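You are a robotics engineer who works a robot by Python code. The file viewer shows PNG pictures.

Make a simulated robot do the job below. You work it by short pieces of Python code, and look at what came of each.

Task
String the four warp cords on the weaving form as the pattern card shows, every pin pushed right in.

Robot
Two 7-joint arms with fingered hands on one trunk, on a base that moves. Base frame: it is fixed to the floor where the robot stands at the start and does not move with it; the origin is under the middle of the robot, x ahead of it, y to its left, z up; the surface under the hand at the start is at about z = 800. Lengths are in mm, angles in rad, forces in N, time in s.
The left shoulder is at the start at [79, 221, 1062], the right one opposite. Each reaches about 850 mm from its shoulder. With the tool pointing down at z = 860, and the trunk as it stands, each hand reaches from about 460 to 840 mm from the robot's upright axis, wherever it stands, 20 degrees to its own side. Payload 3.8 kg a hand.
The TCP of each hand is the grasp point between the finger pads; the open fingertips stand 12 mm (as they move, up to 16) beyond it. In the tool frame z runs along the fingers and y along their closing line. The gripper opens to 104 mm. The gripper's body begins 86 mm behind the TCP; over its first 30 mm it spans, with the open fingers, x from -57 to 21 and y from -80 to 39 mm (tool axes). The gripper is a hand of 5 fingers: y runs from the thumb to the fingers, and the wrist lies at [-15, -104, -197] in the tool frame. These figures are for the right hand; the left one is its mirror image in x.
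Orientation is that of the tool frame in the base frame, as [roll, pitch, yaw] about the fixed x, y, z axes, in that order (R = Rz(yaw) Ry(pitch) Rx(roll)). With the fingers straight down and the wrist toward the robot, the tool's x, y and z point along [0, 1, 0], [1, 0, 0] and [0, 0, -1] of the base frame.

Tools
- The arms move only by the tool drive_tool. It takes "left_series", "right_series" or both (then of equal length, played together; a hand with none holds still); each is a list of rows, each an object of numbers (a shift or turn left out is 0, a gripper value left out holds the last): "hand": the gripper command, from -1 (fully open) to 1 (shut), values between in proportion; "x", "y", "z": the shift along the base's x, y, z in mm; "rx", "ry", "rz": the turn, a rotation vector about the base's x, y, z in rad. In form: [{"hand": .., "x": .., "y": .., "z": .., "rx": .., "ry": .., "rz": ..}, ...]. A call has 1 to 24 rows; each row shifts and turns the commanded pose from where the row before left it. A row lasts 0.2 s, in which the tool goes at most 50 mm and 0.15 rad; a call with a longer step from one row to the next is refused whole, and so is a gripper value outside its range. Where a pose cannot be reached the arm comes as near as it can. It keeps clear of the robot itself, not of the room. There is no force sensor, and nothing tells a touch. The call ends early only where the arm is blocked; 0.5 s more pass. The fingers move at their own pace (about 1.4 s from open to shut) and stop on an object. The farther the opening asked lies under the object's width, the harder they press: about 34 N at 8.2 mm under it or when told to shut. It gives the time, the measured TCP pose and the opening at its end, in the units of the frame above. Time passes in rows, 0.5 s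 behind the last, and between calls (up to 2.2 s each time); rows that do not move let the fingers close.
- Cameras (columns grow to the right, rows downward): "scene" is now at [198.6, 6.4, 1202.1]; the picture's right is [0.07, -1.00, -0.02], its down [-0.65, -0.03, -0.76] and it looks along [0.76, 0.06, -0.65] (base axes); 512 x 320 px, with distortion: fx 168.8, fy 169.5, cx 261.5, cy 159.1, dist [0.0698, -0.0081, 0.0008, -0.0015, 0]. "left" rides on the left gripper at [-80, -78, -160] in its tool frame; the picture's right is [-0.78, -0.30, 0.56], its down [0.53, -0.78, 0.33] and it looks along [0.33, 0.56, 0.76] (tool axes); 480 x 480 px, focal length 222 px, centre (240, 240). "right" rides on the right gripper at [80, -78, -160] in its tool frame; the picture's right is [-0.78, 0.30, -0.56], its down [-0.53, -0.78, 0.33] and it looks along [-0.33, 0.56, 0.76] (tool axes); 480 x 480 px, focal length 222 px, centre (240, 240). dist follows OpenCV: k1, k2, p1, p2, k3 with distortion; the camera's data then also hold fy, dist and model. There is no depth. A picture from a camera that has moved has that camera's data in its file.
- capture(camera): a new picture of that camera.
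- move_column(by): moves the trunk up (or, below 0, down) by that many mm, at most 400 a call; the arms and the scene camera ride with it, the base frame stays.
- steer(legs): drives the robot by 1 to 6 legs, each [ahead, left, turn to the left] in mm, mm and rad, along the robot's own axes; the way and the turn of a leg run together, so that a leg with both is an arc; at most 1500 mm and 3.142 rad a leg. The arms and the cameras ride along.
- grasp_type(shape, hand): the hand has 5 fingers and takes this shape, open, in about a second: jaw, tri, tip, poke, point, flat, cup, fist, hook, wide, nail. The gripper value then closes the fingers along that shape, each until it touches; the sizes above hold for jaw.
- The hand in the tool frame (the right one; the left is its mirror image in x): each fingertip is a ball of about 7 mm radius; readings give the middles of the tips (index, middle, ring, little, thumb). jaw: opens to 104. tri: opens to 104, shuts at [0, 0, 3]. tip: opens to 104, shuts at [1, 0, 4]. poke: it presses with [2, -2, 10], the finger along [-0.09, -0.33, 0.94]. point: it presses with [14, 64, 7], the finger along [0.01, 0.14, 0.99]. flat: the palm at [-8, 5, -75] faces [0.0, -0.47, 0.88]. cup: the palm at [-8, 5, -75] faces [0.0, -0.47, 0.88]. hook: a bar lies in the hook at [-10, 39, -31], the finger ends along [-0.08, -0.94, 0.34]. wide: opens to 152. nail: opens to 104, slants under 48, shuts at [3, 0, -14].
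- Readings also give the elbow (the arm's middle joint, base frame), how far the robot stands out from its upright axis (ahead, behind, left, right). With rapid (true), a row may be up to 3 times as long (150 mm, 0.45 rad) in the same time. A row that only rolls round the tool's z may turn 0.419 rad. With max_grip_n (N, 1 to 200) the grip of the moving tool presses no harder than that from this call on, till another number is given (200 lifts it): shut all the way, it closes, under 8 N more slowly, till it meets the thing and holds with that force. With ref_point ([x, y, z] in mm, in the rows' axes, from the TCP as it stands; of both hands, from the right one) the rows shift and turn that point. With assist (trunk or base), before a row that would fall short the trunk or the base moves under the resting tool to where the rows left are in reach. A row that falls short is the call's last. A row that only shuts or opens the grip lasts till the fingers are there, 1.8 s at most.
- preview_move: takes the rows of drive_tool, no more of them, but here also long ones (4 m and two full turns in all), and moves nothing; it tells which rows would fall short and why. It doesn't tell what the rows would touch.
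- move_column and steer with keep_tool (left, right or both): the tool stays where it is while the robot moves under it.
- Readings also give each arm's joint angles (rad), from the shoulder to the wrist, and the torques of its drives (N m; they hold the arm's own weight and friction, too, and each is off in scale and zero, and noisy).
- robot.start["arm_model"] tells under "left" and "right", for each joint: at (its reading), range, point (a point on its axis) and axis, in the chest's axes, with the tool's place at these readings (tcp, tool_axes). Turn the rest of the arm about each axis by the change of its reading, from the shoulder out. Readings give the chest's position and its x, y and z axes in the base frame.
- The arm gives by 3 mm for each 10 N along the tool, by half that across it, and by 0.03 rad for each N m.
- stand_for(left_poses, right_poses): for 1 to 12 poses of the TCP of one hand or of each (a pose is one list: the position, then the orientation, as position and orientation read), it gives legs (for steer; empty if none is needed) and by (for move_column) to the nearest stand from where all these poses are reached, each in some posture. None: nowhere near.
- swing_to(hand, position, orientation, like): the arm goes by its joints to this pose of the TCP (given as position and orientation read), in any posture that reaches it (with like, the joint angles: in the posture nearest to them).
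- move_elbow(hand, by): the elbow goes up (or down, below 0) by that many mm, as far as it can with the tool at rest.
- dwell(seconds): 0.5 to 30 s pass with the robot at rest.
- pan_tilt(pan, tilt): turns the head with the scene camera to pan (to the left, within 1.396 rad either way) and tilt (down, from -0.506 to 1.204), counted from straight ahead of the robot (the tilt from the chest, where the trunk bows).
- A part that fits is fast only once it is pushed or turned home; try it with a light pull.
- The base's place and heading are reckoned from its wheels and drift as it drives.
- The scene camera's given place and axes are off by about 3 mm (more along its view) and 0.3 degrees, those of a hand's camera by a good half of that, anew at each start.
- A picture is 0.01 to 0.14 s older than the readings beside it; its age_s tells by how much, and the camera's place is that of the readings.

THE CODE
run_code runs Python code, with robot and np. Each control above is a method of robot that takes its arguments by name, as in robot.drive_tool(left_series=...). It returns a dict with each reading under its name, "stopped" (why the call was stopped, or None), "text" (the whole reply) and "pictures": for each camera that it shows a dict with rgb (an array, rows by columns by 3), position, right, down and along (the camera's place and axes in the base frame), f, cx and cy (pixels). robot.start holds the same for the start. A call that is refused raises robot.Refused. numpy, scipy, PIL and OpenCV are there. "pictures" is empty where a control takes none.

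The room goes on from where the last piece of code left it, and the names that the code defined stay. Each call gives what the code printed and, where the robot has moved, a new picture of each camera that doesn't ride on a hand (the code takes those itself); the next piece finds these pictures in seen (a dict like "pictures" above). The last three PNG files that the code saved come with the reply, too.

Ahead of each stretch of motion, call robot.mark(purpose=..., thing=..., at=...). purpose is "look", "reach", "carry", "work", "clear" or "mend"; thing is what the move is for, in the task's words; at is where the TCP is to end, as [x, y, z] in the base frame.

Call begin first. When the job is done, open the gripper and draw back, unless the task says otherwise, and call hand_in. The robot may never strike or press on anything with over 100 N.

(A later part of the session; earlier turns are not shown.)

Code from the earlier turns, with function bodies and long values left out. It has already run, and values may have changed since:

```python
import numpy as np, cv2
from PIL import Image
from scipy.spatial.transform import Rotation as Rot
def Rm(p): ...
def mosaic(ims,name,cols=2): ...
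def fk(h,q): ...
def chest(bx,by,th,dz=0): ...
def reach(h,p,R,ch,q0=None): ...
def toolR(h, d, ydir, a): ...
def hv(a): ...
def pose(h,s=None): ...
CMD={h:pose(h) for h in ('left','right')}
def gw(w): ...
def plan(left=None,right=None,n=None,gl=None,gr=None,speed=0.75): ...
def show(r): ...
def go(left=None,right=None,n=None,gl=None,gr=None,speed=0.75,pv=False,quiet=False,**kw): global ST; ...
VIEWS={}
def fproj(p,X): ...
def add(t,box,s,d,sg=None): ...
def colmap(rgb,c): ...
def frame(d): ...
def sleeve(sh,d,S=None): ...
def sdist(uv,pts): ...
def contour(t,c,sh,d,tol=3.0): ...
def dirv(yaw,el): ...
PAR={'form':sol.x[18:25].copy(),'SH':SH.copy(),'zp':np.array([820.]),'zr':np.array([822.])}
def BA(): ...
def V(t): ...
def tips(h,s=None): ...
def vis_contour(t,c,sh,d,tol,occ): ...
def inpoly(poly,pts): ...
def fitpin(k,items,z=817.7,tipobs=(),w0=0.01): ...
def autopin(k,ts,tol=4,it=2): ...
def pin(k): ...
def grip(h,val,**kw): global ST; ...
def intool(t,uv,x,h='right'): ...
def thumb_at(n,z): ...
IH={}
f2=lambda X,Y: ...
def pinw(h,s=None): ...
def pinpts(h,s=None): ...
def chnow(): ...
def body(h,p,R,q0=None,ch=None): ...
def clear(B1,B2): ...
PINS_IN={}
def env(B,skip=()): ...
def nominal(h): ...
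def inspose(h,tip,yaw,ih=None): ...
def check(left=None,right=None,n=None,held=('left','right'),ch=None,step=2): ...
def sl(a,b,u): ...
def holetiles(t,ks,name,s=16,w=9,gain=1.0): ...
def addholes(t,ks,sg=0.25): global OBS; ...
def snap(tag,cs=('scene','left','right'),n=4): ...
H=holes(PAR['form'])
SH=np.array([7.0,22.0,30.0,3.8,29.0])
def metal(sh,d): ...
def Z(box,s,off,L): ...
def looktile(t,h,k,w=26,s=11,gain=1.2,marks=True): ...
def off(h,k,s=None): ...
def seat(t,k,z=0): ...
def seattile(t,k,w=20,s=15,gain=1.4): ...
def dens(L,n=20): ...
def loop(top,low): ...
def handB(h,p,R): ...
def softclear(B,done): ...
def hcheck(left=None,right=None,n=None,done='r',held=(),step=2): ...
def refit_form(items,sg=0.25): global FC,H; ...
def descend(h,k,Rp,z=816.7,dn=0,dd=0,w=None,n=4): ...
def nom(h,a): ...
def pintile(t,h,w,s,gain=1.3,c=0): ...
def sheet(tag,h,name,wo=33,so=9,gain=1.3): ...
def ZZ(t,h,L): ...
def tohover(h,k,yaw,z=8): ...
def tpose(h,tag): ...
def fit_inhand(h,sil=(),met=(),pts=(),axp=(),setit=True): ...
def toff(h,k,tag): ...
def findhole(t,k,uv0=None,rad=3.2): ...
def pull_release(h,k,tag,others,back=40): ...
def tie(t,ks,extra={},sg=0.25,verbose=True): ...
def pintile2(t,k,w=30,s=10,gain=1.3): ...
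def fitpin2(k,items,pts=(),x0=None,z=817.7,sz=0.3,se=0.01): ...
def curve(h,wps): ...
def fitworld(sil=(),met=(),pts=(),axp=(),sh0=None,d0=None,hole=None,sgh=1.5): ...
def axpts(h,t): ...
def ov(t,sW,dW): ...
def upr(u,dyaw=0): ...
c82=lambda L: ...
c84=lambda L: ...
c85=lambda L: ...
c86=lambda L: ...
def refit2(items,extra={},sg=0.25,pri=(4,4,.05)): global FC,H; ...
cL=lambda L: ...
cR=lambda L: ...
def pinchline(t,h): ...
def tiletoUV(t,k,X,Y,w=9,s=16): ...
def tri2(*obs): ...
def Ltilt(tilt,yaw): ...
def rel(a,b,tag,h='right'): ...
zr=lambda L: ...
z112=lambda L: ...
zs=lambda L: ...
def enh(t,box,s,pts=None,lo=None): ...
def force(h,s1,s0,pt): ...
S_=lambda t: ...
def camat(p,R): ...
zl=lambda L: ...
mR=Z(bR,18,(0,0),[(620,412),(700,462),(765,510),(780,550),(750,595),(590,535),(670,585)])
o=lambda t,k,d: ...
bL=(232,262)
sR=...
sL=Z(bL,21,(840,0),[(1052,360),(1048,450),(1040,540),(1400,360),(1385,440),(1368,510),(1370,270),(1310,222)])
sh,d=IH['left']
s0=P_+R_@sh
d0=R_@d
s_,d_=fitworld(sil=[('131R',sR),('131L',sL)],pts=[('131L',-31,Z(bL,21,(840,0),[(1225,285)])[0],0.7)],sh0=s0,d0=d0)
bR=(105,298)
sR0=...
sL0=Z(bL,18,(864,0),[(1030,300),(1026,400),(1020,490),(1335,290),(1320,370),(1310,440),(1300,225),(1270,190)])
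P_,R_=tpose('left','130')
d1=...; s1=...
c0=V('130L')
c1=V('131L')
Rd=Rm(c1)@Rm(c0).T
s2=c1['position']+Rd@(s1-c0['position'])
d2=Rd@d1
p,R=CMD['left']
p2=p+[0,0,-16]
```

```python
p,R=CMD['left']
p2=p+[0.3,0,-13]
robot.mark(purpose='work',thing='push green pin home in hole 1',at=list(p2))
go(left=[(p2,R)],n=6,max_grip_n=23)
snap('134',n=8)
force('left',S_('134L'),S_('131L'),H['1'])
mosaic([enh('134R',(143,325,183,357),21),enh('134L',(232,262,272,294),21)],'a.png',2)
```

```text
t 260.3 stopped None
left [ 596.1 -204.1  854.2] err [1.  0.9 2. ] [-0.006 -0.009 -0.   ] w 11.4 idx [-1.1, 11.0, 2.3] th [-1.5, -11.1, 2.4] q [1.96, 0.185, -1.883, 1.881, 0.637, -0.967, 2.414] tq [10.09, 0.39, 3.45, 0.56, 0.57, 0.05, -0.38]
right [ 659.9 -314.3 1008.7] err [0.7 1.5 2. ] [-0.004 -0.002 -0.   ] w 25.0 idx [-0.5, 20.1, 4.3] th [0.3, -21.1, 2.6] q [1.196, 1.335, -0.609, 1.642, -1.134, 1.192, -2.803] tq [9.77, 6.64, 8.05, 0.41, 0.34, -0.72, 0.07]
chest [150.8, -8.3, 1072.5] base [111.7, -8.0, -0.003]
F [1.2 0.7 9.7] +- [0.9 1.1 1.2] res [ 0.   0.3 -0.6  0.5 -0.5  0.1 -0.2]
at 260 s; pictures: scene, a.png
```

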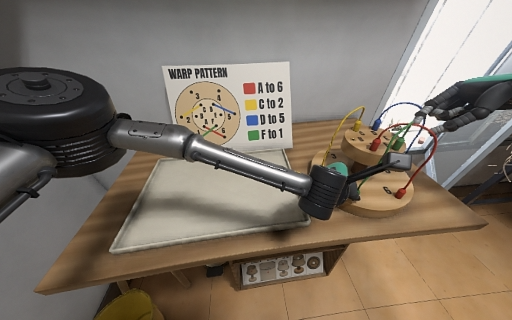

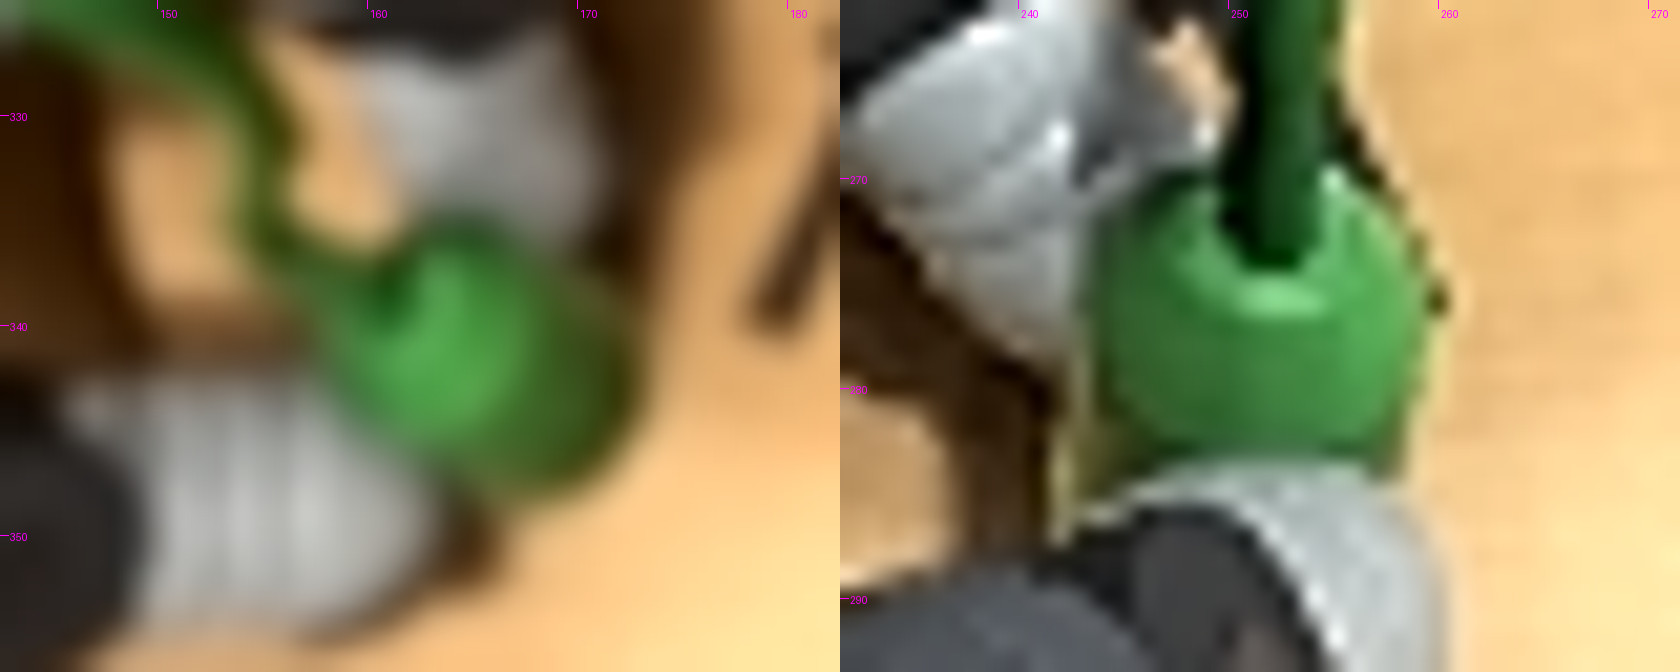

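```python
p,R=CMD['left']
p2=p+[0,0,-4.5]
robot.mark(purpose='work',thing='press green pin home in hole 1',at=list(p2))
go(left=[(p2,R)],n=3)
snap('135',n=8)
force('left',S_('135L'),S_('131L'),H['1'])
mosaic([enh('134R',(143,325,183,357),21),enh('134L',(232,262,272,294),21),enh('135R',(143,325,183,357),21),enh('135L',(232,262,272,294),21)],'a.png',2)
```

```text
t 261.1 stopped None
left [ 595.7 -204.   854. ] err [0.6 1.  6.3] [-0.007 -0.013  0.001] w 11.7 idx [-1.1, 11.0, 2.3] th [-1.5, -11.1, 2.4] q [1.953, 0.183, -1.883, 1.878, 0.627, -0.967, 2.417] tq [7.18, -0.71, 0.92, 0.73, 1.15, 0.2, -0.51]
right [ 659.5 -313.8 1009.4] err [0.3 2.  2.7] [-0.004 -0.002 -0.   ] w 25.0 idx [-0.5, 20.1, 4.3] th [0.3, -21.1, 2.6] q [1.196, 1.335, -0.609, 1.642, -1.134, 1.192, -2.803] tq [9.12, 6.4, 7.91, 0.16, 0.32, -0.75, 0.04]
chest [152.0, -8.2, 1073.8] base [111.7, -7.9, -0.003]
F [ 0.   4.  17.1] +- [0.9 1.1 1.2] res [ 0.4  0.2 -0.9  0.6 -0.5  0.1 -0.1]
at 261 s; pictures: scene, a.png
```

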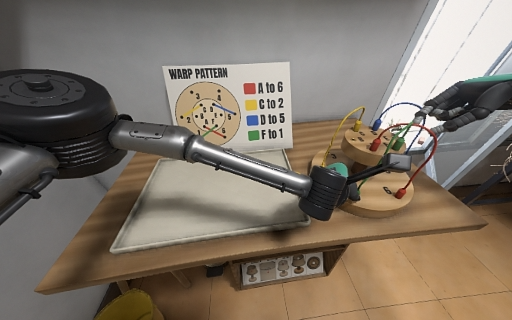

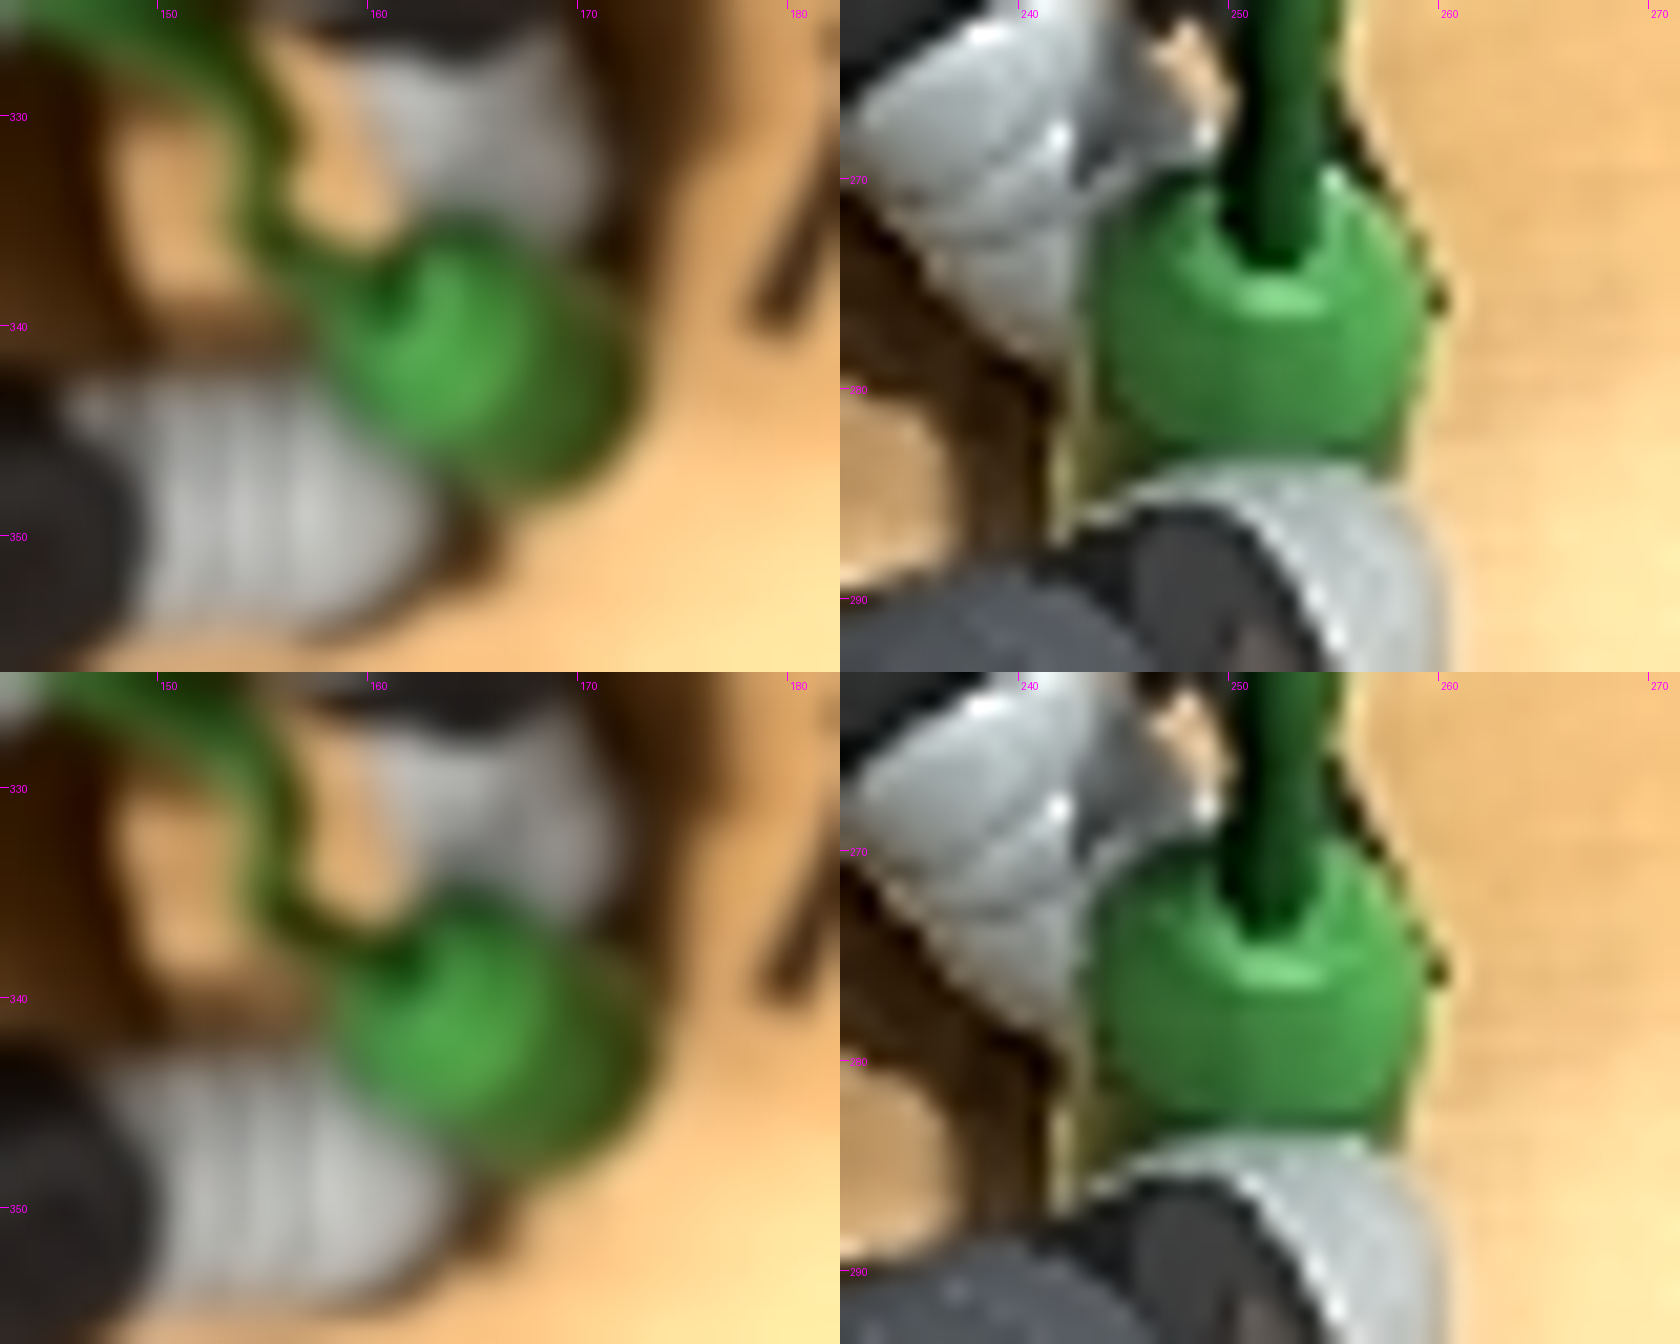

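```python
p,R=CMD['left'];pa=p.copy();pa[2]=pose('left')[0][2]+4.2
robot.mark(purpose='work',thing='green pin in hole 1: light pull',at=list(pa))
go(left=[(pa,R)],n=3);snap('136',n=8)
force('left',S_('136L'),S_('131L'),H['1'])
mosaic([enh('136R',(143,325,183,357),21),enh('136L',(232,262,272,294),21)],'a.png',2)
Image.fromarray(VIEWS['136R']['rgb'].astype(np.uint8)).resize((960,960)).save('b.png')
Image.fromarray(VIEWS['136L']['rgb'].astype(np.uint8)).resize((960,960)).save('c.png')
pl,Rl=CMD['left'];pr,Rr=CMD['right']
WL=[(pl-Rl[:,2]*40+[0,0,3],Rl),(pl+[-40,110,90],Rl)]
WR=[(pr-Rr[:,2]*35,Rr),(pr+[-30,-85,60],Rr)]
hcheck(WL,WR,9,done='rby',step=1)
```

```text
t 262.0 stopped None
left [ 596.5 -202.6  855.8] err [ 1.4  2.4 -2.4] [-0.001 -0.006  0.002] w 11.3 idx [-1.1, 11.0, 2.3] th [-1.1, -11.3, 2.1] q [1.96, 0.187, -1.874, 1.885, 0.649, -0.977, 2.405] tq [13.44, 0.11, 7.3, 0.22, -0.51, 0.22, -0.21]
right [ 660.5 -316.4 1008.2] err [ 1.3 -0.6  1.5] [-0.001 -0.004 -0.001] w 25.0 idx [-0.5, 20.1, 4.3] th [0.3, -21.1, 2.6] q [1.197, 1.335, -0.607, 1.642, -1.134, 1.194, -2.803] tq [9.88, 6.79, 8.2, 0.53, 0.35, -0.64, 0.06]
chest [152.4, -9.5, 1071.8] base [111.8, -8.1, -0.003]
F [ 1.3 -0.   1.1] +- [0.9 1.1 1.2] res [ 0.2  2.  -0.4 -0.1  0.8  0.4  1.5]
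 0 | l [ 595. -201.  865.] m0.58 (18, 'ttip', 'low') (48, 'midp', 'y') | r [ 661. -319. 1011.] m0.26 (26, 'ttip', 'pinF') (13, 'ipip', 'b') (165, 'ipip', 'ttip') 
 1 | l [ 594. -192.  878.] m0.58 (31, 'ipip', 'top') (47, 'midp', 'y') | r [ 662. -327. 1021.] m0.25 (37, 'ttip', 'pinF') (21, 'idip', 'b') (176, 'ipip', 'ttip') 
 2 | l [ 593. -179.  894.] m0.53 (40, 'ipip', 'top') (46, 'ipip', 'y') | r [ 663. -338. 1031.] m0.23 (52, 'ttip', 'pinF') (27, 'idip', 'b') (194, 'ipip', 'ttip') 
 3 | l [ 590. -165.  907.] m0.48 (51, 'idip', 'top') (48, 'ipip', 'y') | r [ 662. -349. 1040.] m0.21 (66, 'itip', 'pinF') (37, 'idip', 'b') (214, 'ipip', 'ttip') 
 4 | l [ 584. -150.  919.] m0.42 (66, 'idip', 'top') (56, 'ipip', 'y') | r [ 658. -361. 1048.] m0.19 (79, 'itip', 'pinF') (49, 'itip', 'b') (236, 'idip', 'ttip') 
 5 | l [ 577. -133.  931.] m0.36 (84, 'itip', 'top') (69, 'ipip', 'y') | r [ 651. -373. 1056.] m0.18 (92, 'itip', 'pinF') (62, 'itip', 'b') (260, 'idip', 'ttip') 
 6 | l [ 567. -116.  940.] m0.29 (103, 'itip', 'top') (86, 'ipip', 'y') | r [ 642. -386. 1062.] m0.16 (106, 'itip', 'pinF') (77, 'itip', 'b') (285, 'itip', 'ttip') 
 7 | l [ 559. -102.  946.] m0.24 (116, 'fore', 'table') (101, 'ipip', 'y') | r [ 634. -396. 1065.] m0.15 (117, 'itip', 'pinF') (89, 'itip', 'b') (306, 'itip', 'ttip') 
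 8 | l [555. -95. 948.] m0.21 (113, 'ttip', 'table') (109, 'ipip', 'y') | r [ 629. -401. 1067.] m0.14 (122, 'itip', 'pinF') (95, 'itip', 'b') (316, 'itip', 'ttip')
at 262 s; pictures: scene, a.png, b.png, c.png
```

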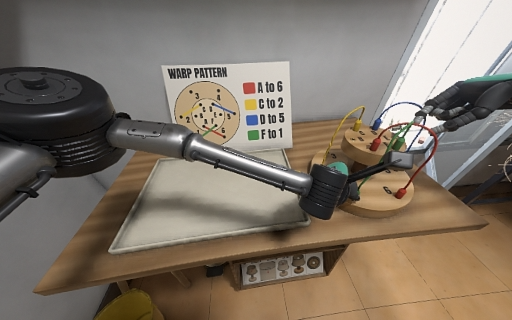

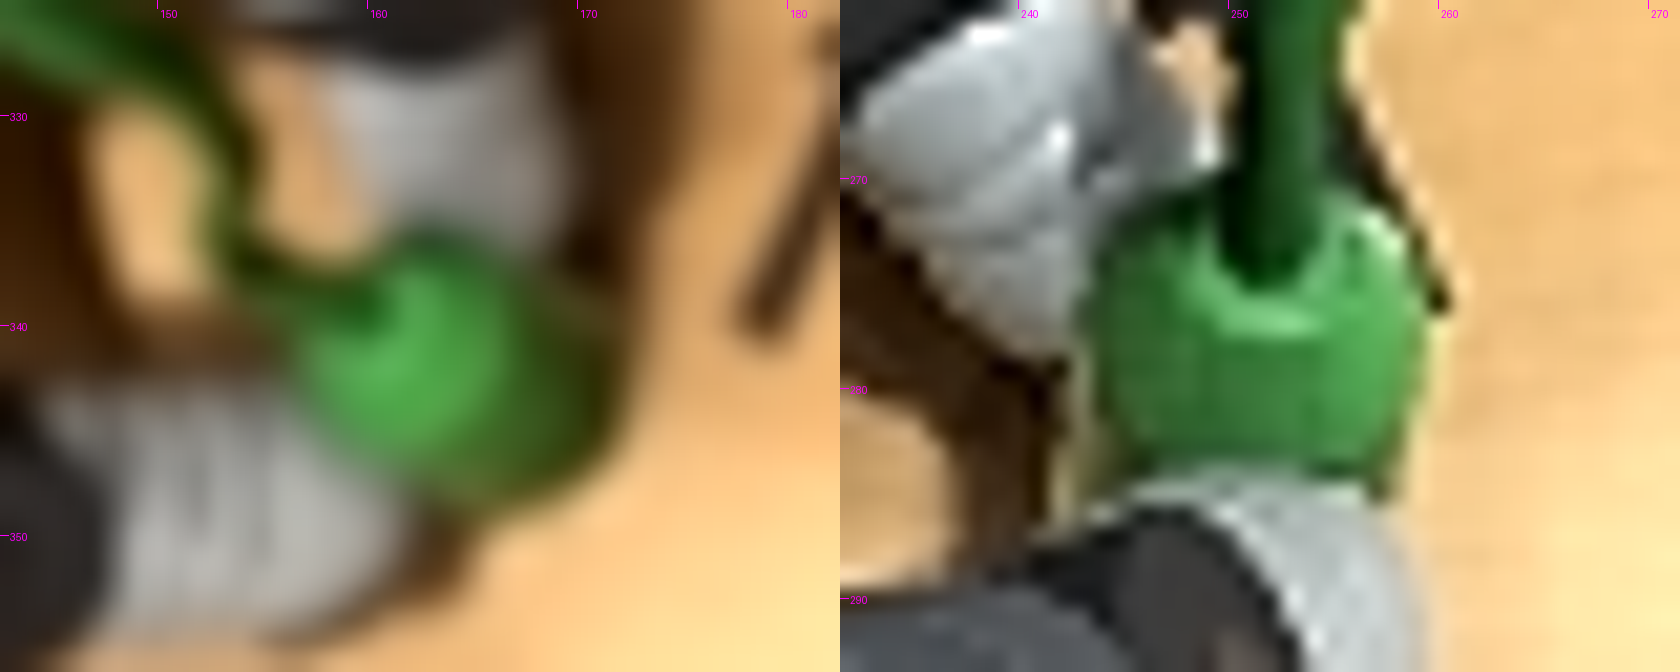

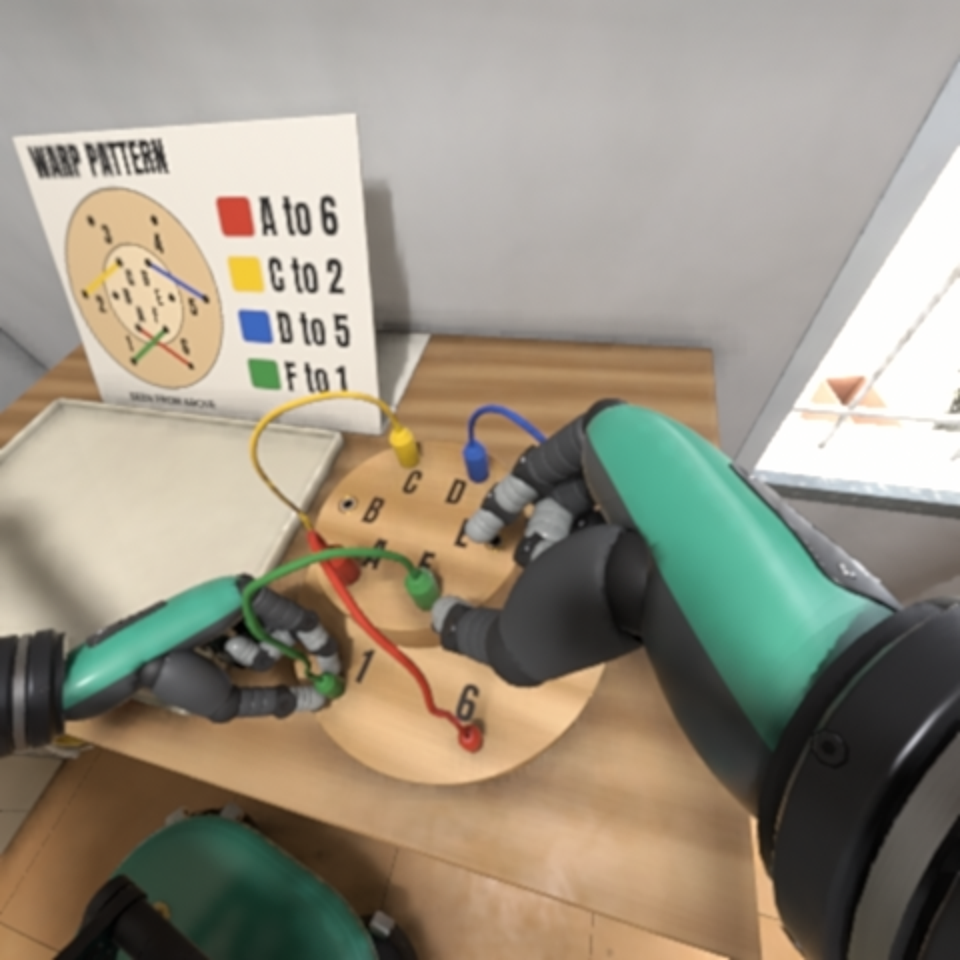

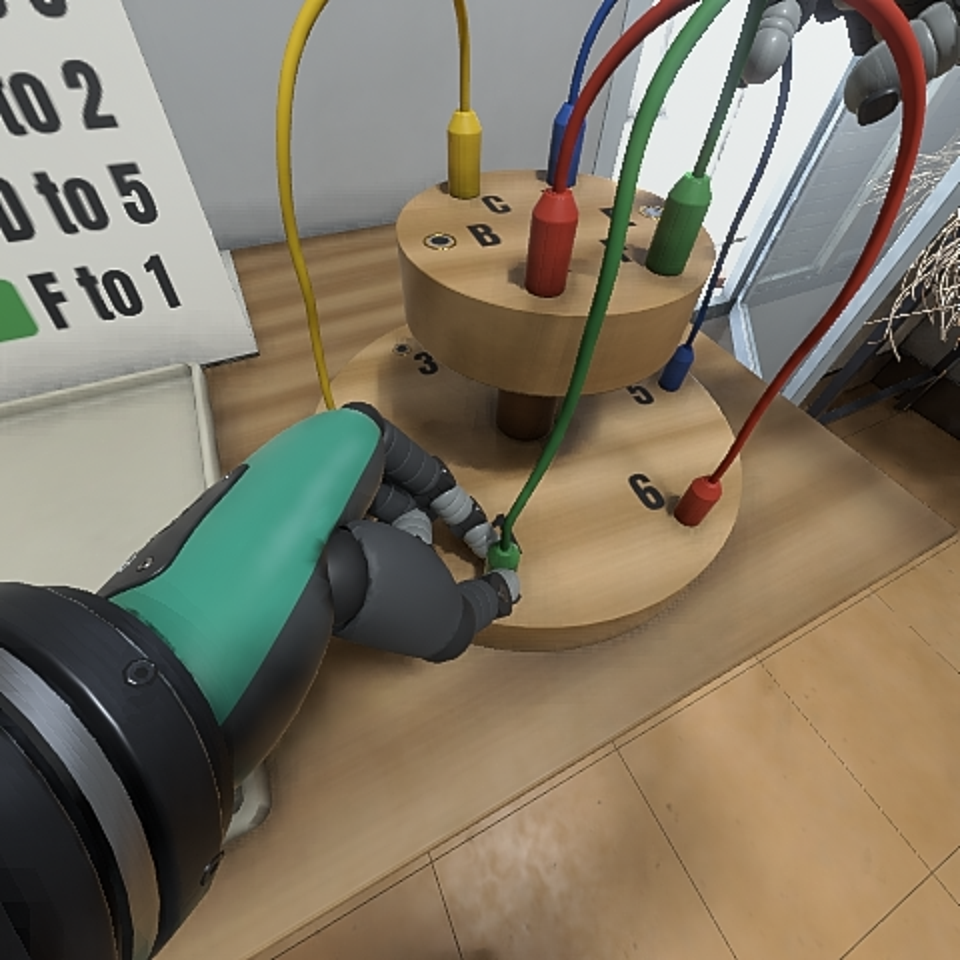

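```python
p,R=CMD['left'];pa=p+[0,0,2.2]
robot.mark(purpose='work',thing='green pin in hole 1: light pull',at=list(pa))
go(left=[(pa,R)],n=2);snap('137',n=8)
force('left',S_('137L'),S_('131L'),H['1'])
mosaic([enh('136R',(143,325,183,357),21),enh('136L',(232,262,272,294),21),enh('137R',(143,325,183,357),21),enh('137L',(232,262,272,294),21)],'a.png',2)
```

```text
t 262.8 stopped None
left [ 593.7 -203.6  859.4] err [-1.4  1.4 -1. ] [-0.    -0.002  0.003] w 3.8 idx [-0.8, 12.5, 4.5] th [3.0, -6.1, 2.9] q [1.963, 0.187, -1.869, 1.888, 0.658, -0.981, 2.398] tq [14.26, -0.23, 7.94, 0.07, -0.87, 0.64, 0.0]
right [ 659.4 -316.  1007.3] err [ 0.2 -0.2  0.6] [-0.004 -0.003  0.001] w 25.0 idx [-0.5, 20.1, 4.3] th [0.3, -21.1, 2.6] q [1.197, 1.337, -0.609, 1.642, -1.134, 1.192, -2.803] tq [8.96, 6.09, 7.81, 0.41, 0.33, -0.79, 0.06]
chest [152.3, -7.0, 1073.7] base [111.7, -8.0, -0.003]
F [0.1 3.3 0.5] +- [0.9 1.1 1.2] res [-0.3  1.5  0.6 -0.7  0.7  0.4  0.2]
at 263 s; pictures: scene, a.png
```

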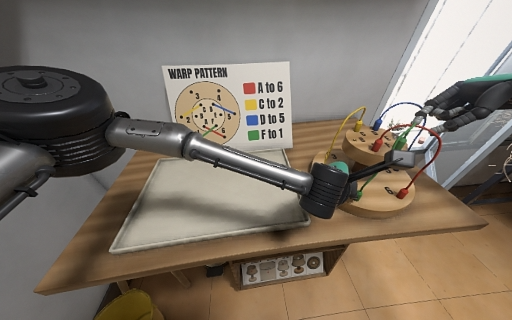

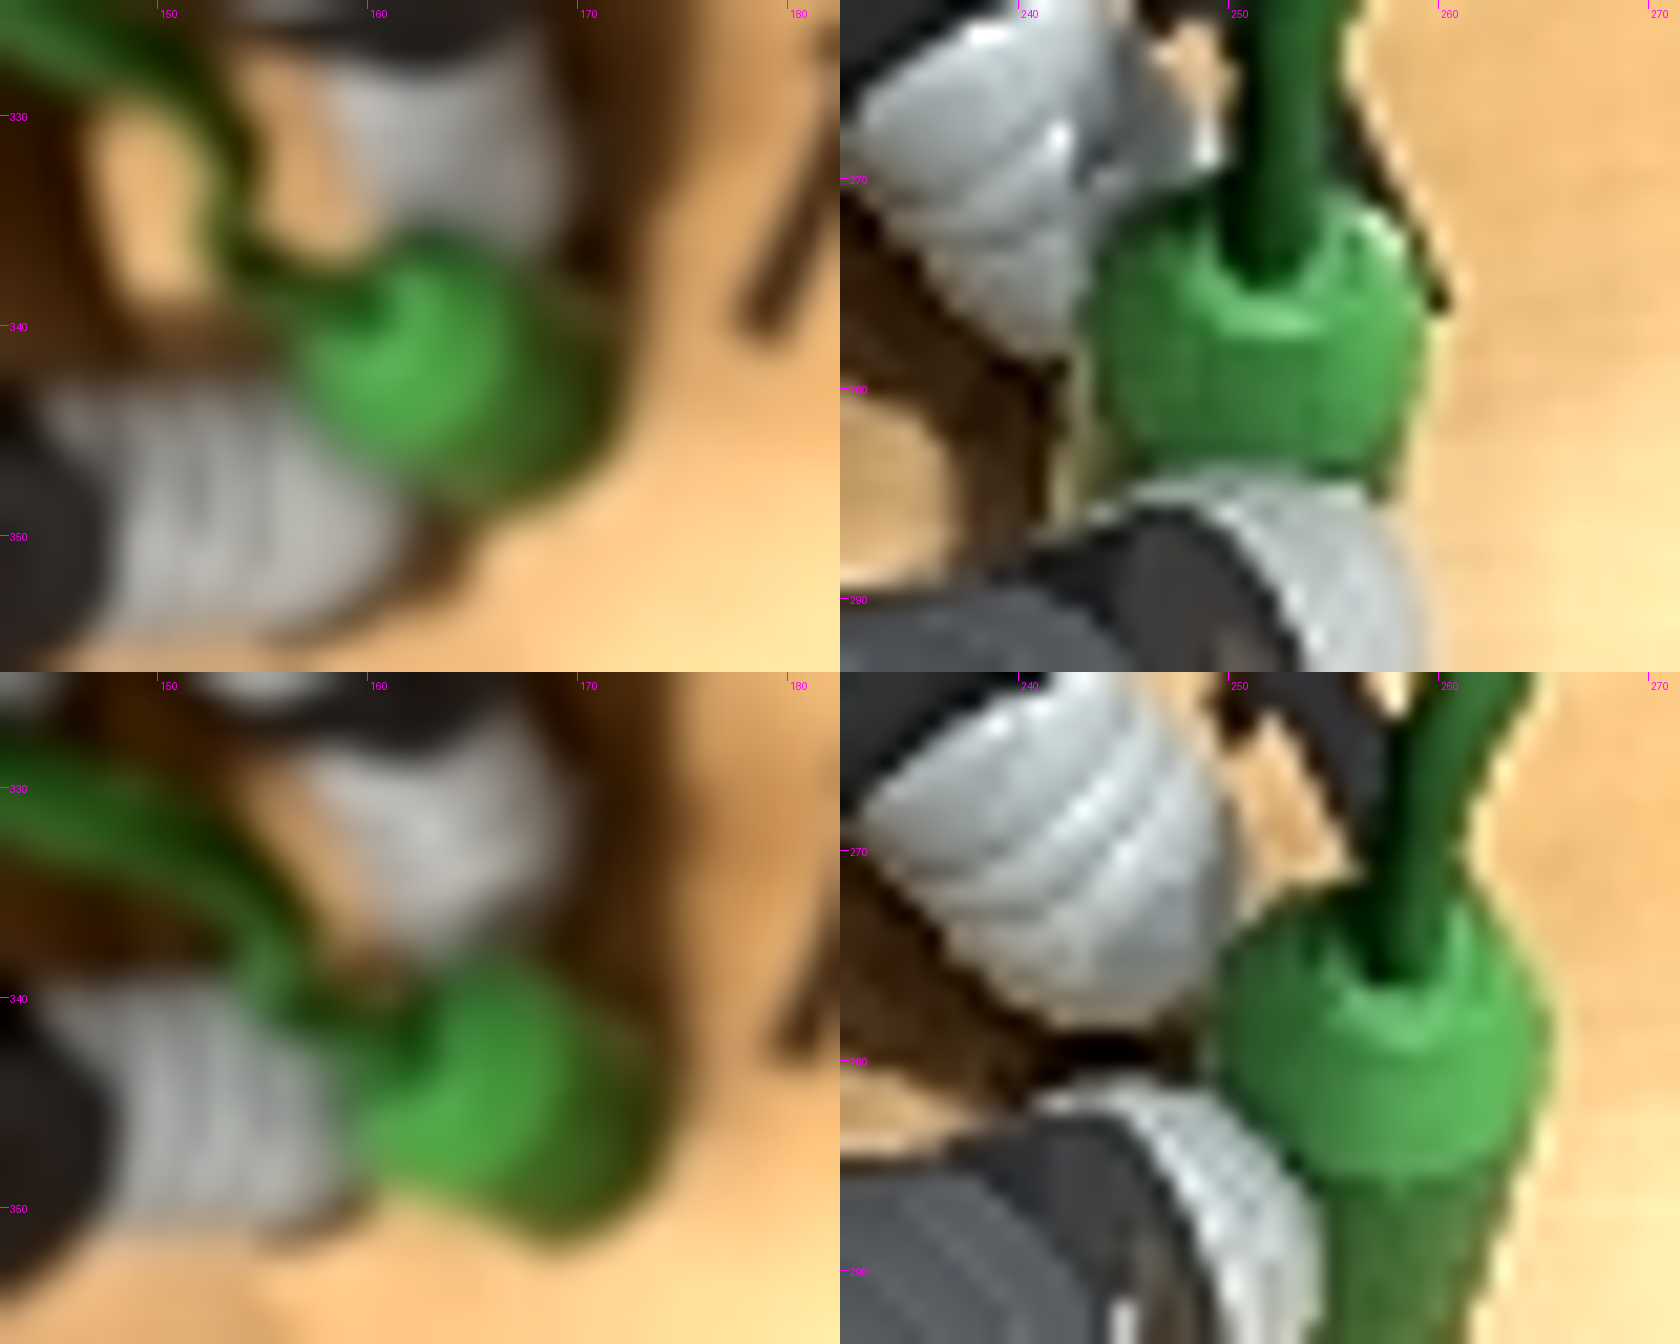

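```python
snap('138',n=10)
Image.fromarray(VIEWS['138R']['rgb'].astype(np.uint8)).resize((960,960)).save('b.png')
Image.fromarray(VIEWS['138L']['rgb'].astype(np.uint8)).resize((960,960)).save('c.png')
mosaic([enh('138R',(143,322,193,372),17),enh('138L',(230,258,280,308),17)],'a.png',2)
```

```text
at 263 s; pictures: b.png, c.png, a.png
```

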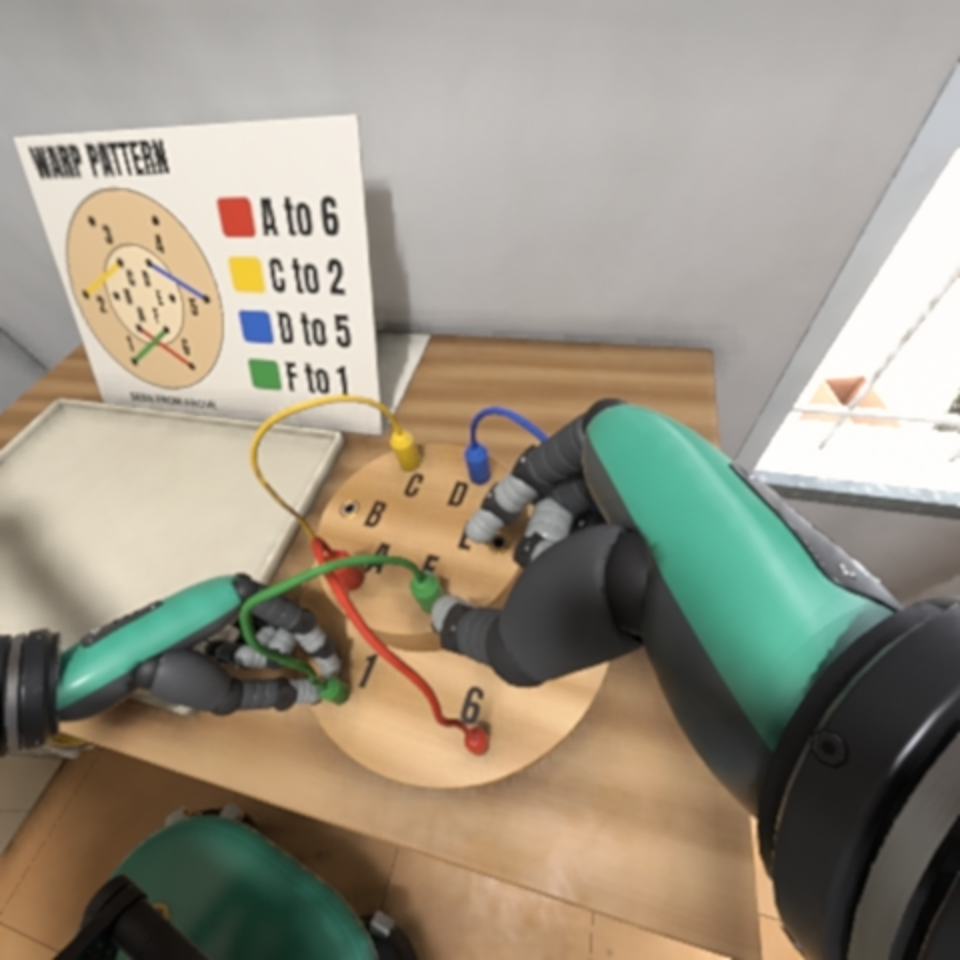

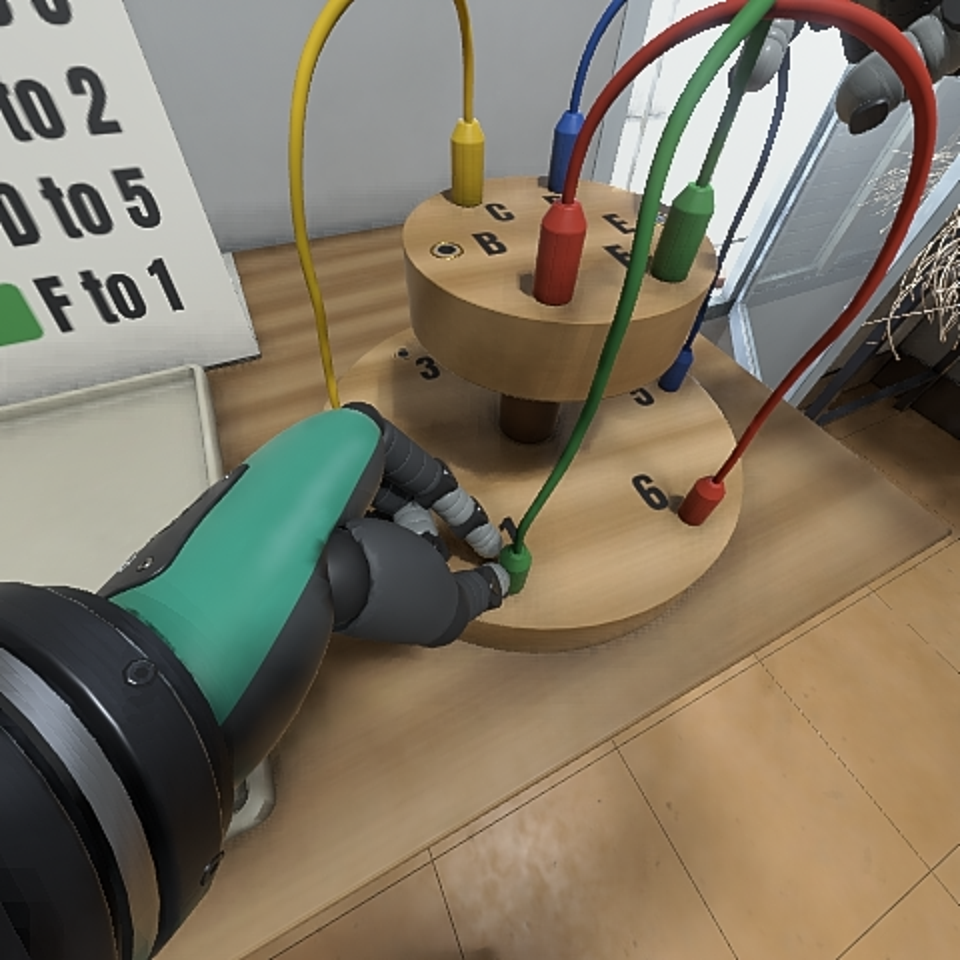

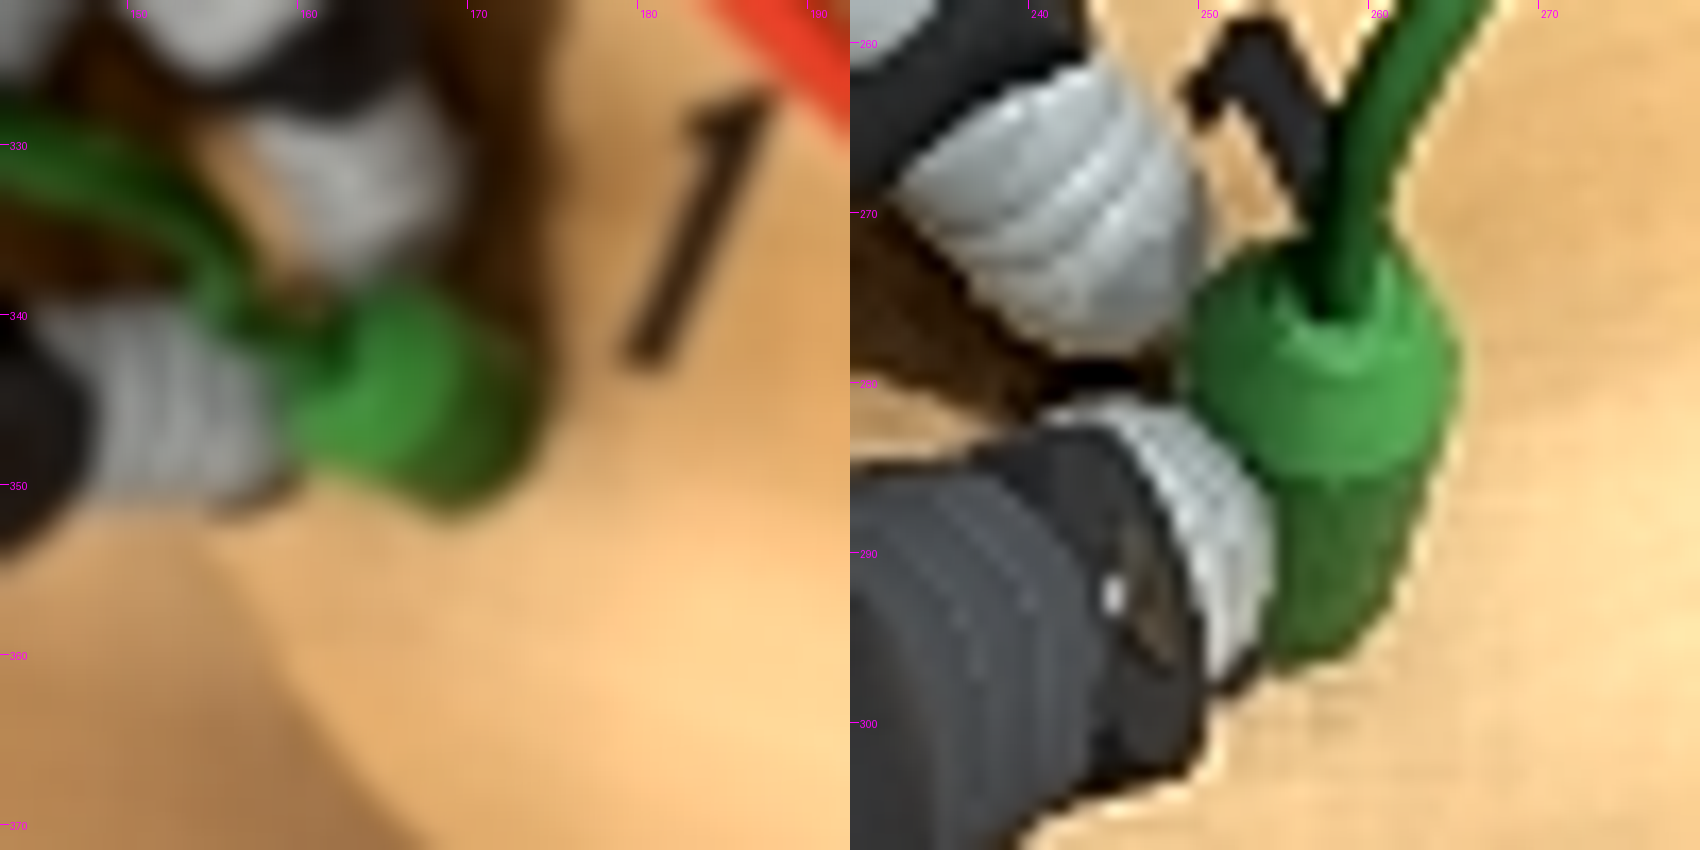

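```python
H_old={k:v.copy() for k,v in H.items()}
C0=np.mean([H_old[k] for k in 'ABCDEF'],0)
def setform(dx,dy,th):
    Rz=Rot.from_rotvec([0,0,th]).as_matrix()
    for k in H:H[k]=C0+Rz@(H_old[k]-C0)+[dx,dy,0]
setform(-2,-2,0.015)
PAR['v138L']=PAR['v131L'].copy();PAR['v138R']=PAR['v131R'].copy()
ims=[seattile('138L',k,w=26,s=8,gain=1.0) for k in ['A','C','F','6','5','1']]+[seattile('138R',k,w=26,s=8,gain=1.0) for k in ['D','C','F','6','A','1']]
mosaic(ims,'a.png',4)
holetiles('138L',['B','3'],'b.png');holetiles('138R',['B','E'],'c.png')
```

```text
at 263 s; pictures: a.png, b.png, c.png
```

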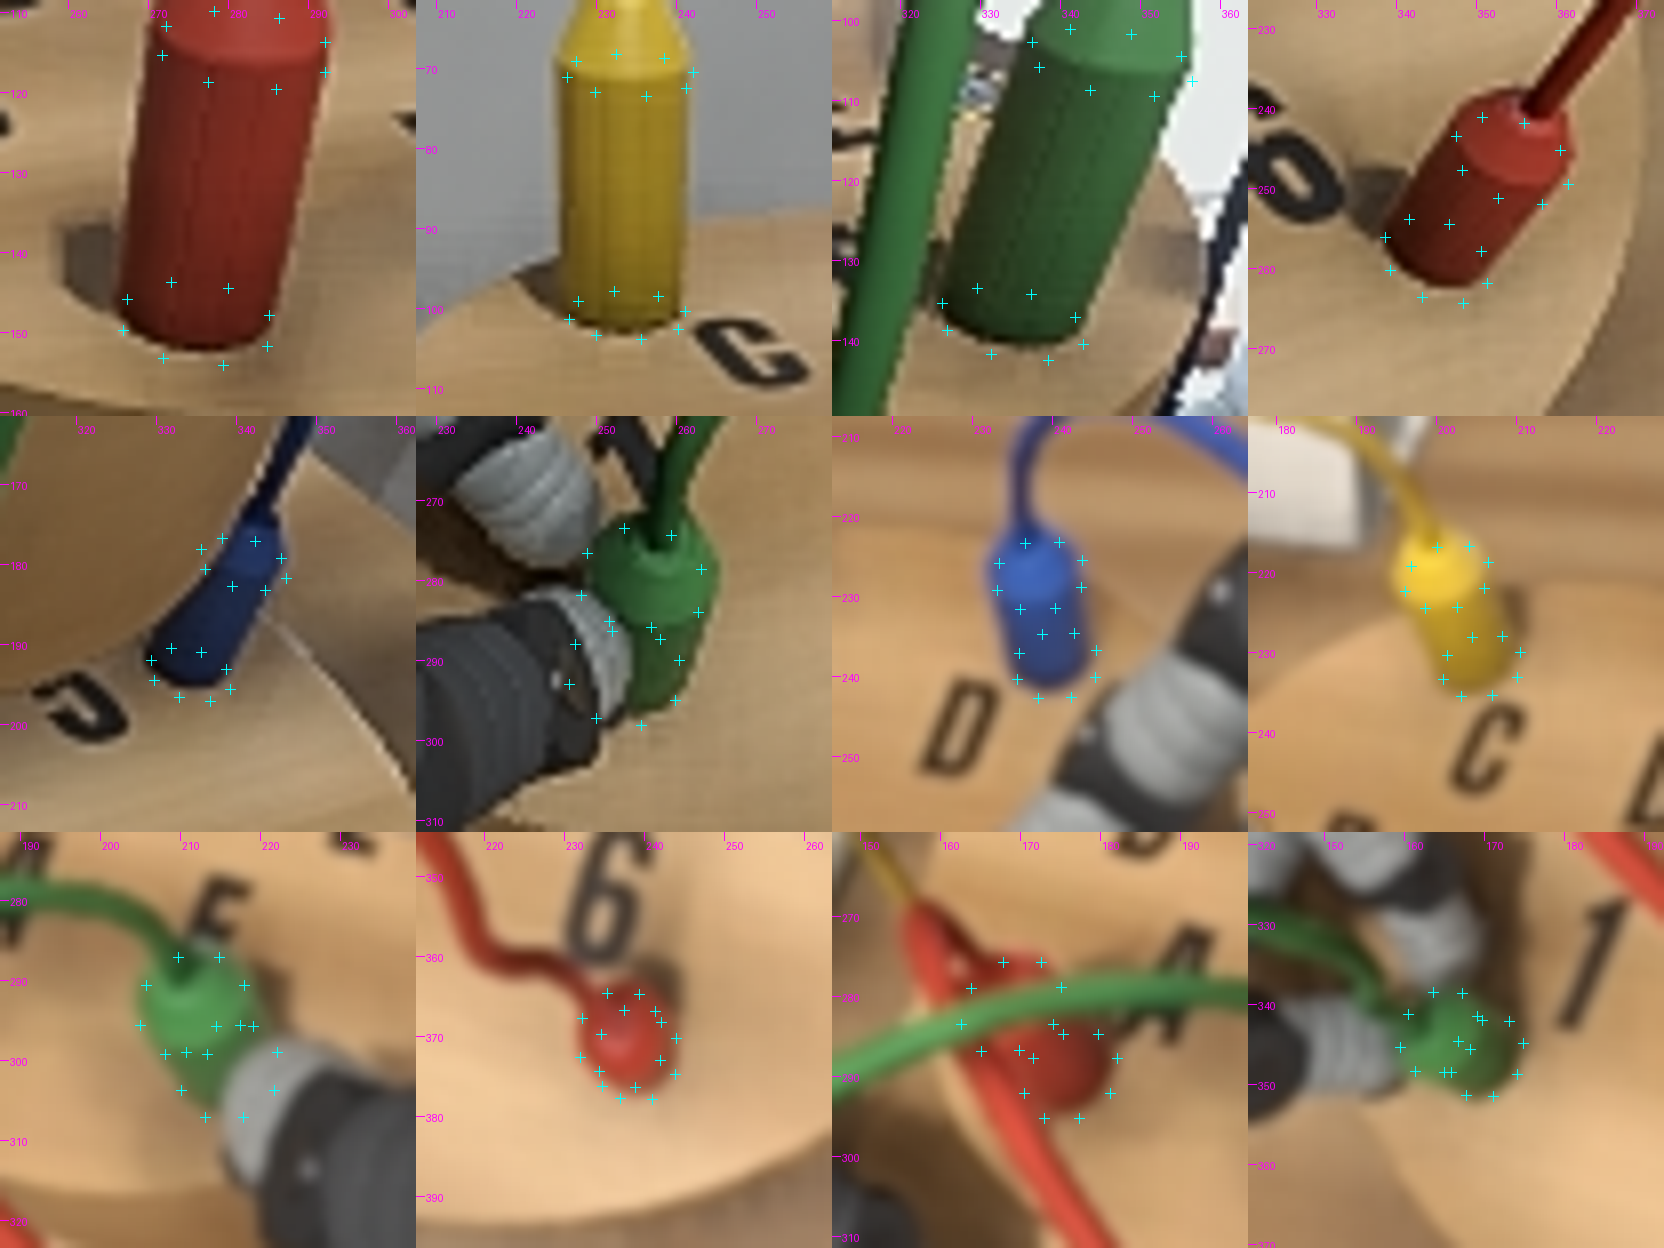

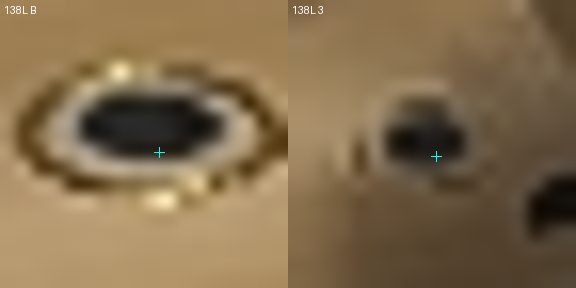

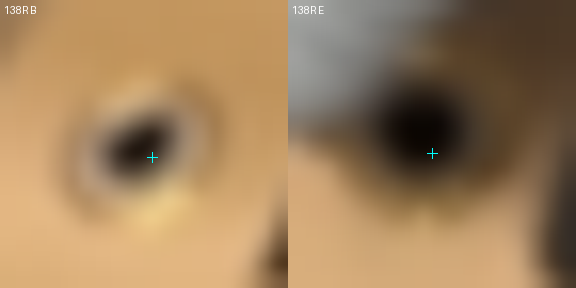

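```python
pl,Rl=CMD['left']
pb=pl-Rl[:,2]*42+[0,3,0]
robot.mark(purpose='clear',thing='green pin in hole 1',at=list(pb))
go(left=[(pb,Rl)],n=5,gl=gw(45))
PINS_IN['1']=1
snap('139',n=12)
PAR['v139L']=PAR['v131L'].copy();PAR['v139R']=PAR['v131R'].copy()
Image.fromarray(VIEWS['139L']['rgb'].astype(np.uint8)).resize((960,960)).save('c.png')
ims=[seattile('139L',k,w=22,s=10,gain=1.0) for k in ['A','C','F','D','6','5','1','2']]+[seattile('139R',k,w=22,s=10,gain=1.0) for k in ['D','C','6','1']]
mosaic(ims,'a.png',4)
holetiles('139L',['B','3','E'],'b.png')
```

```text
t 264.3 stopped None
left [ 593.2 -176.3  889.5] err [ 0.2 -0.1 -3.9] [ 0.001 -0.004  0.003] w 42.8 idx [0.3, 28.8, 3.7] th [-0.6, -29.7, 3.2] q [2.035, 0.295, -1.841, 1.988, 0.733, -0.981, 2.354] tq [13.26, 1.34, 7.14, -0.76, -0.72, 0.13, -0.12]
right [ 660.2 -314.8 1007. ] err [1.  1.  0.3] [-0.003 -0.003 -0.   ] w 25.0 idx [-0.5, 20.1, 4.3] th [0.3, -21.1, 2.6] q [1.196, 1.335, -0.609, 1.642, -1.134, 1.192, -2.803] tq [9.72, 6.36, 8.1, 0.42, 0.34, -0.71, 0.07]
chest [152.6, -7.5, 1073.7] base [111.7, -8.0, -0.003]
at 264 s; pictures: scene, c.png, a.png, b.png
```

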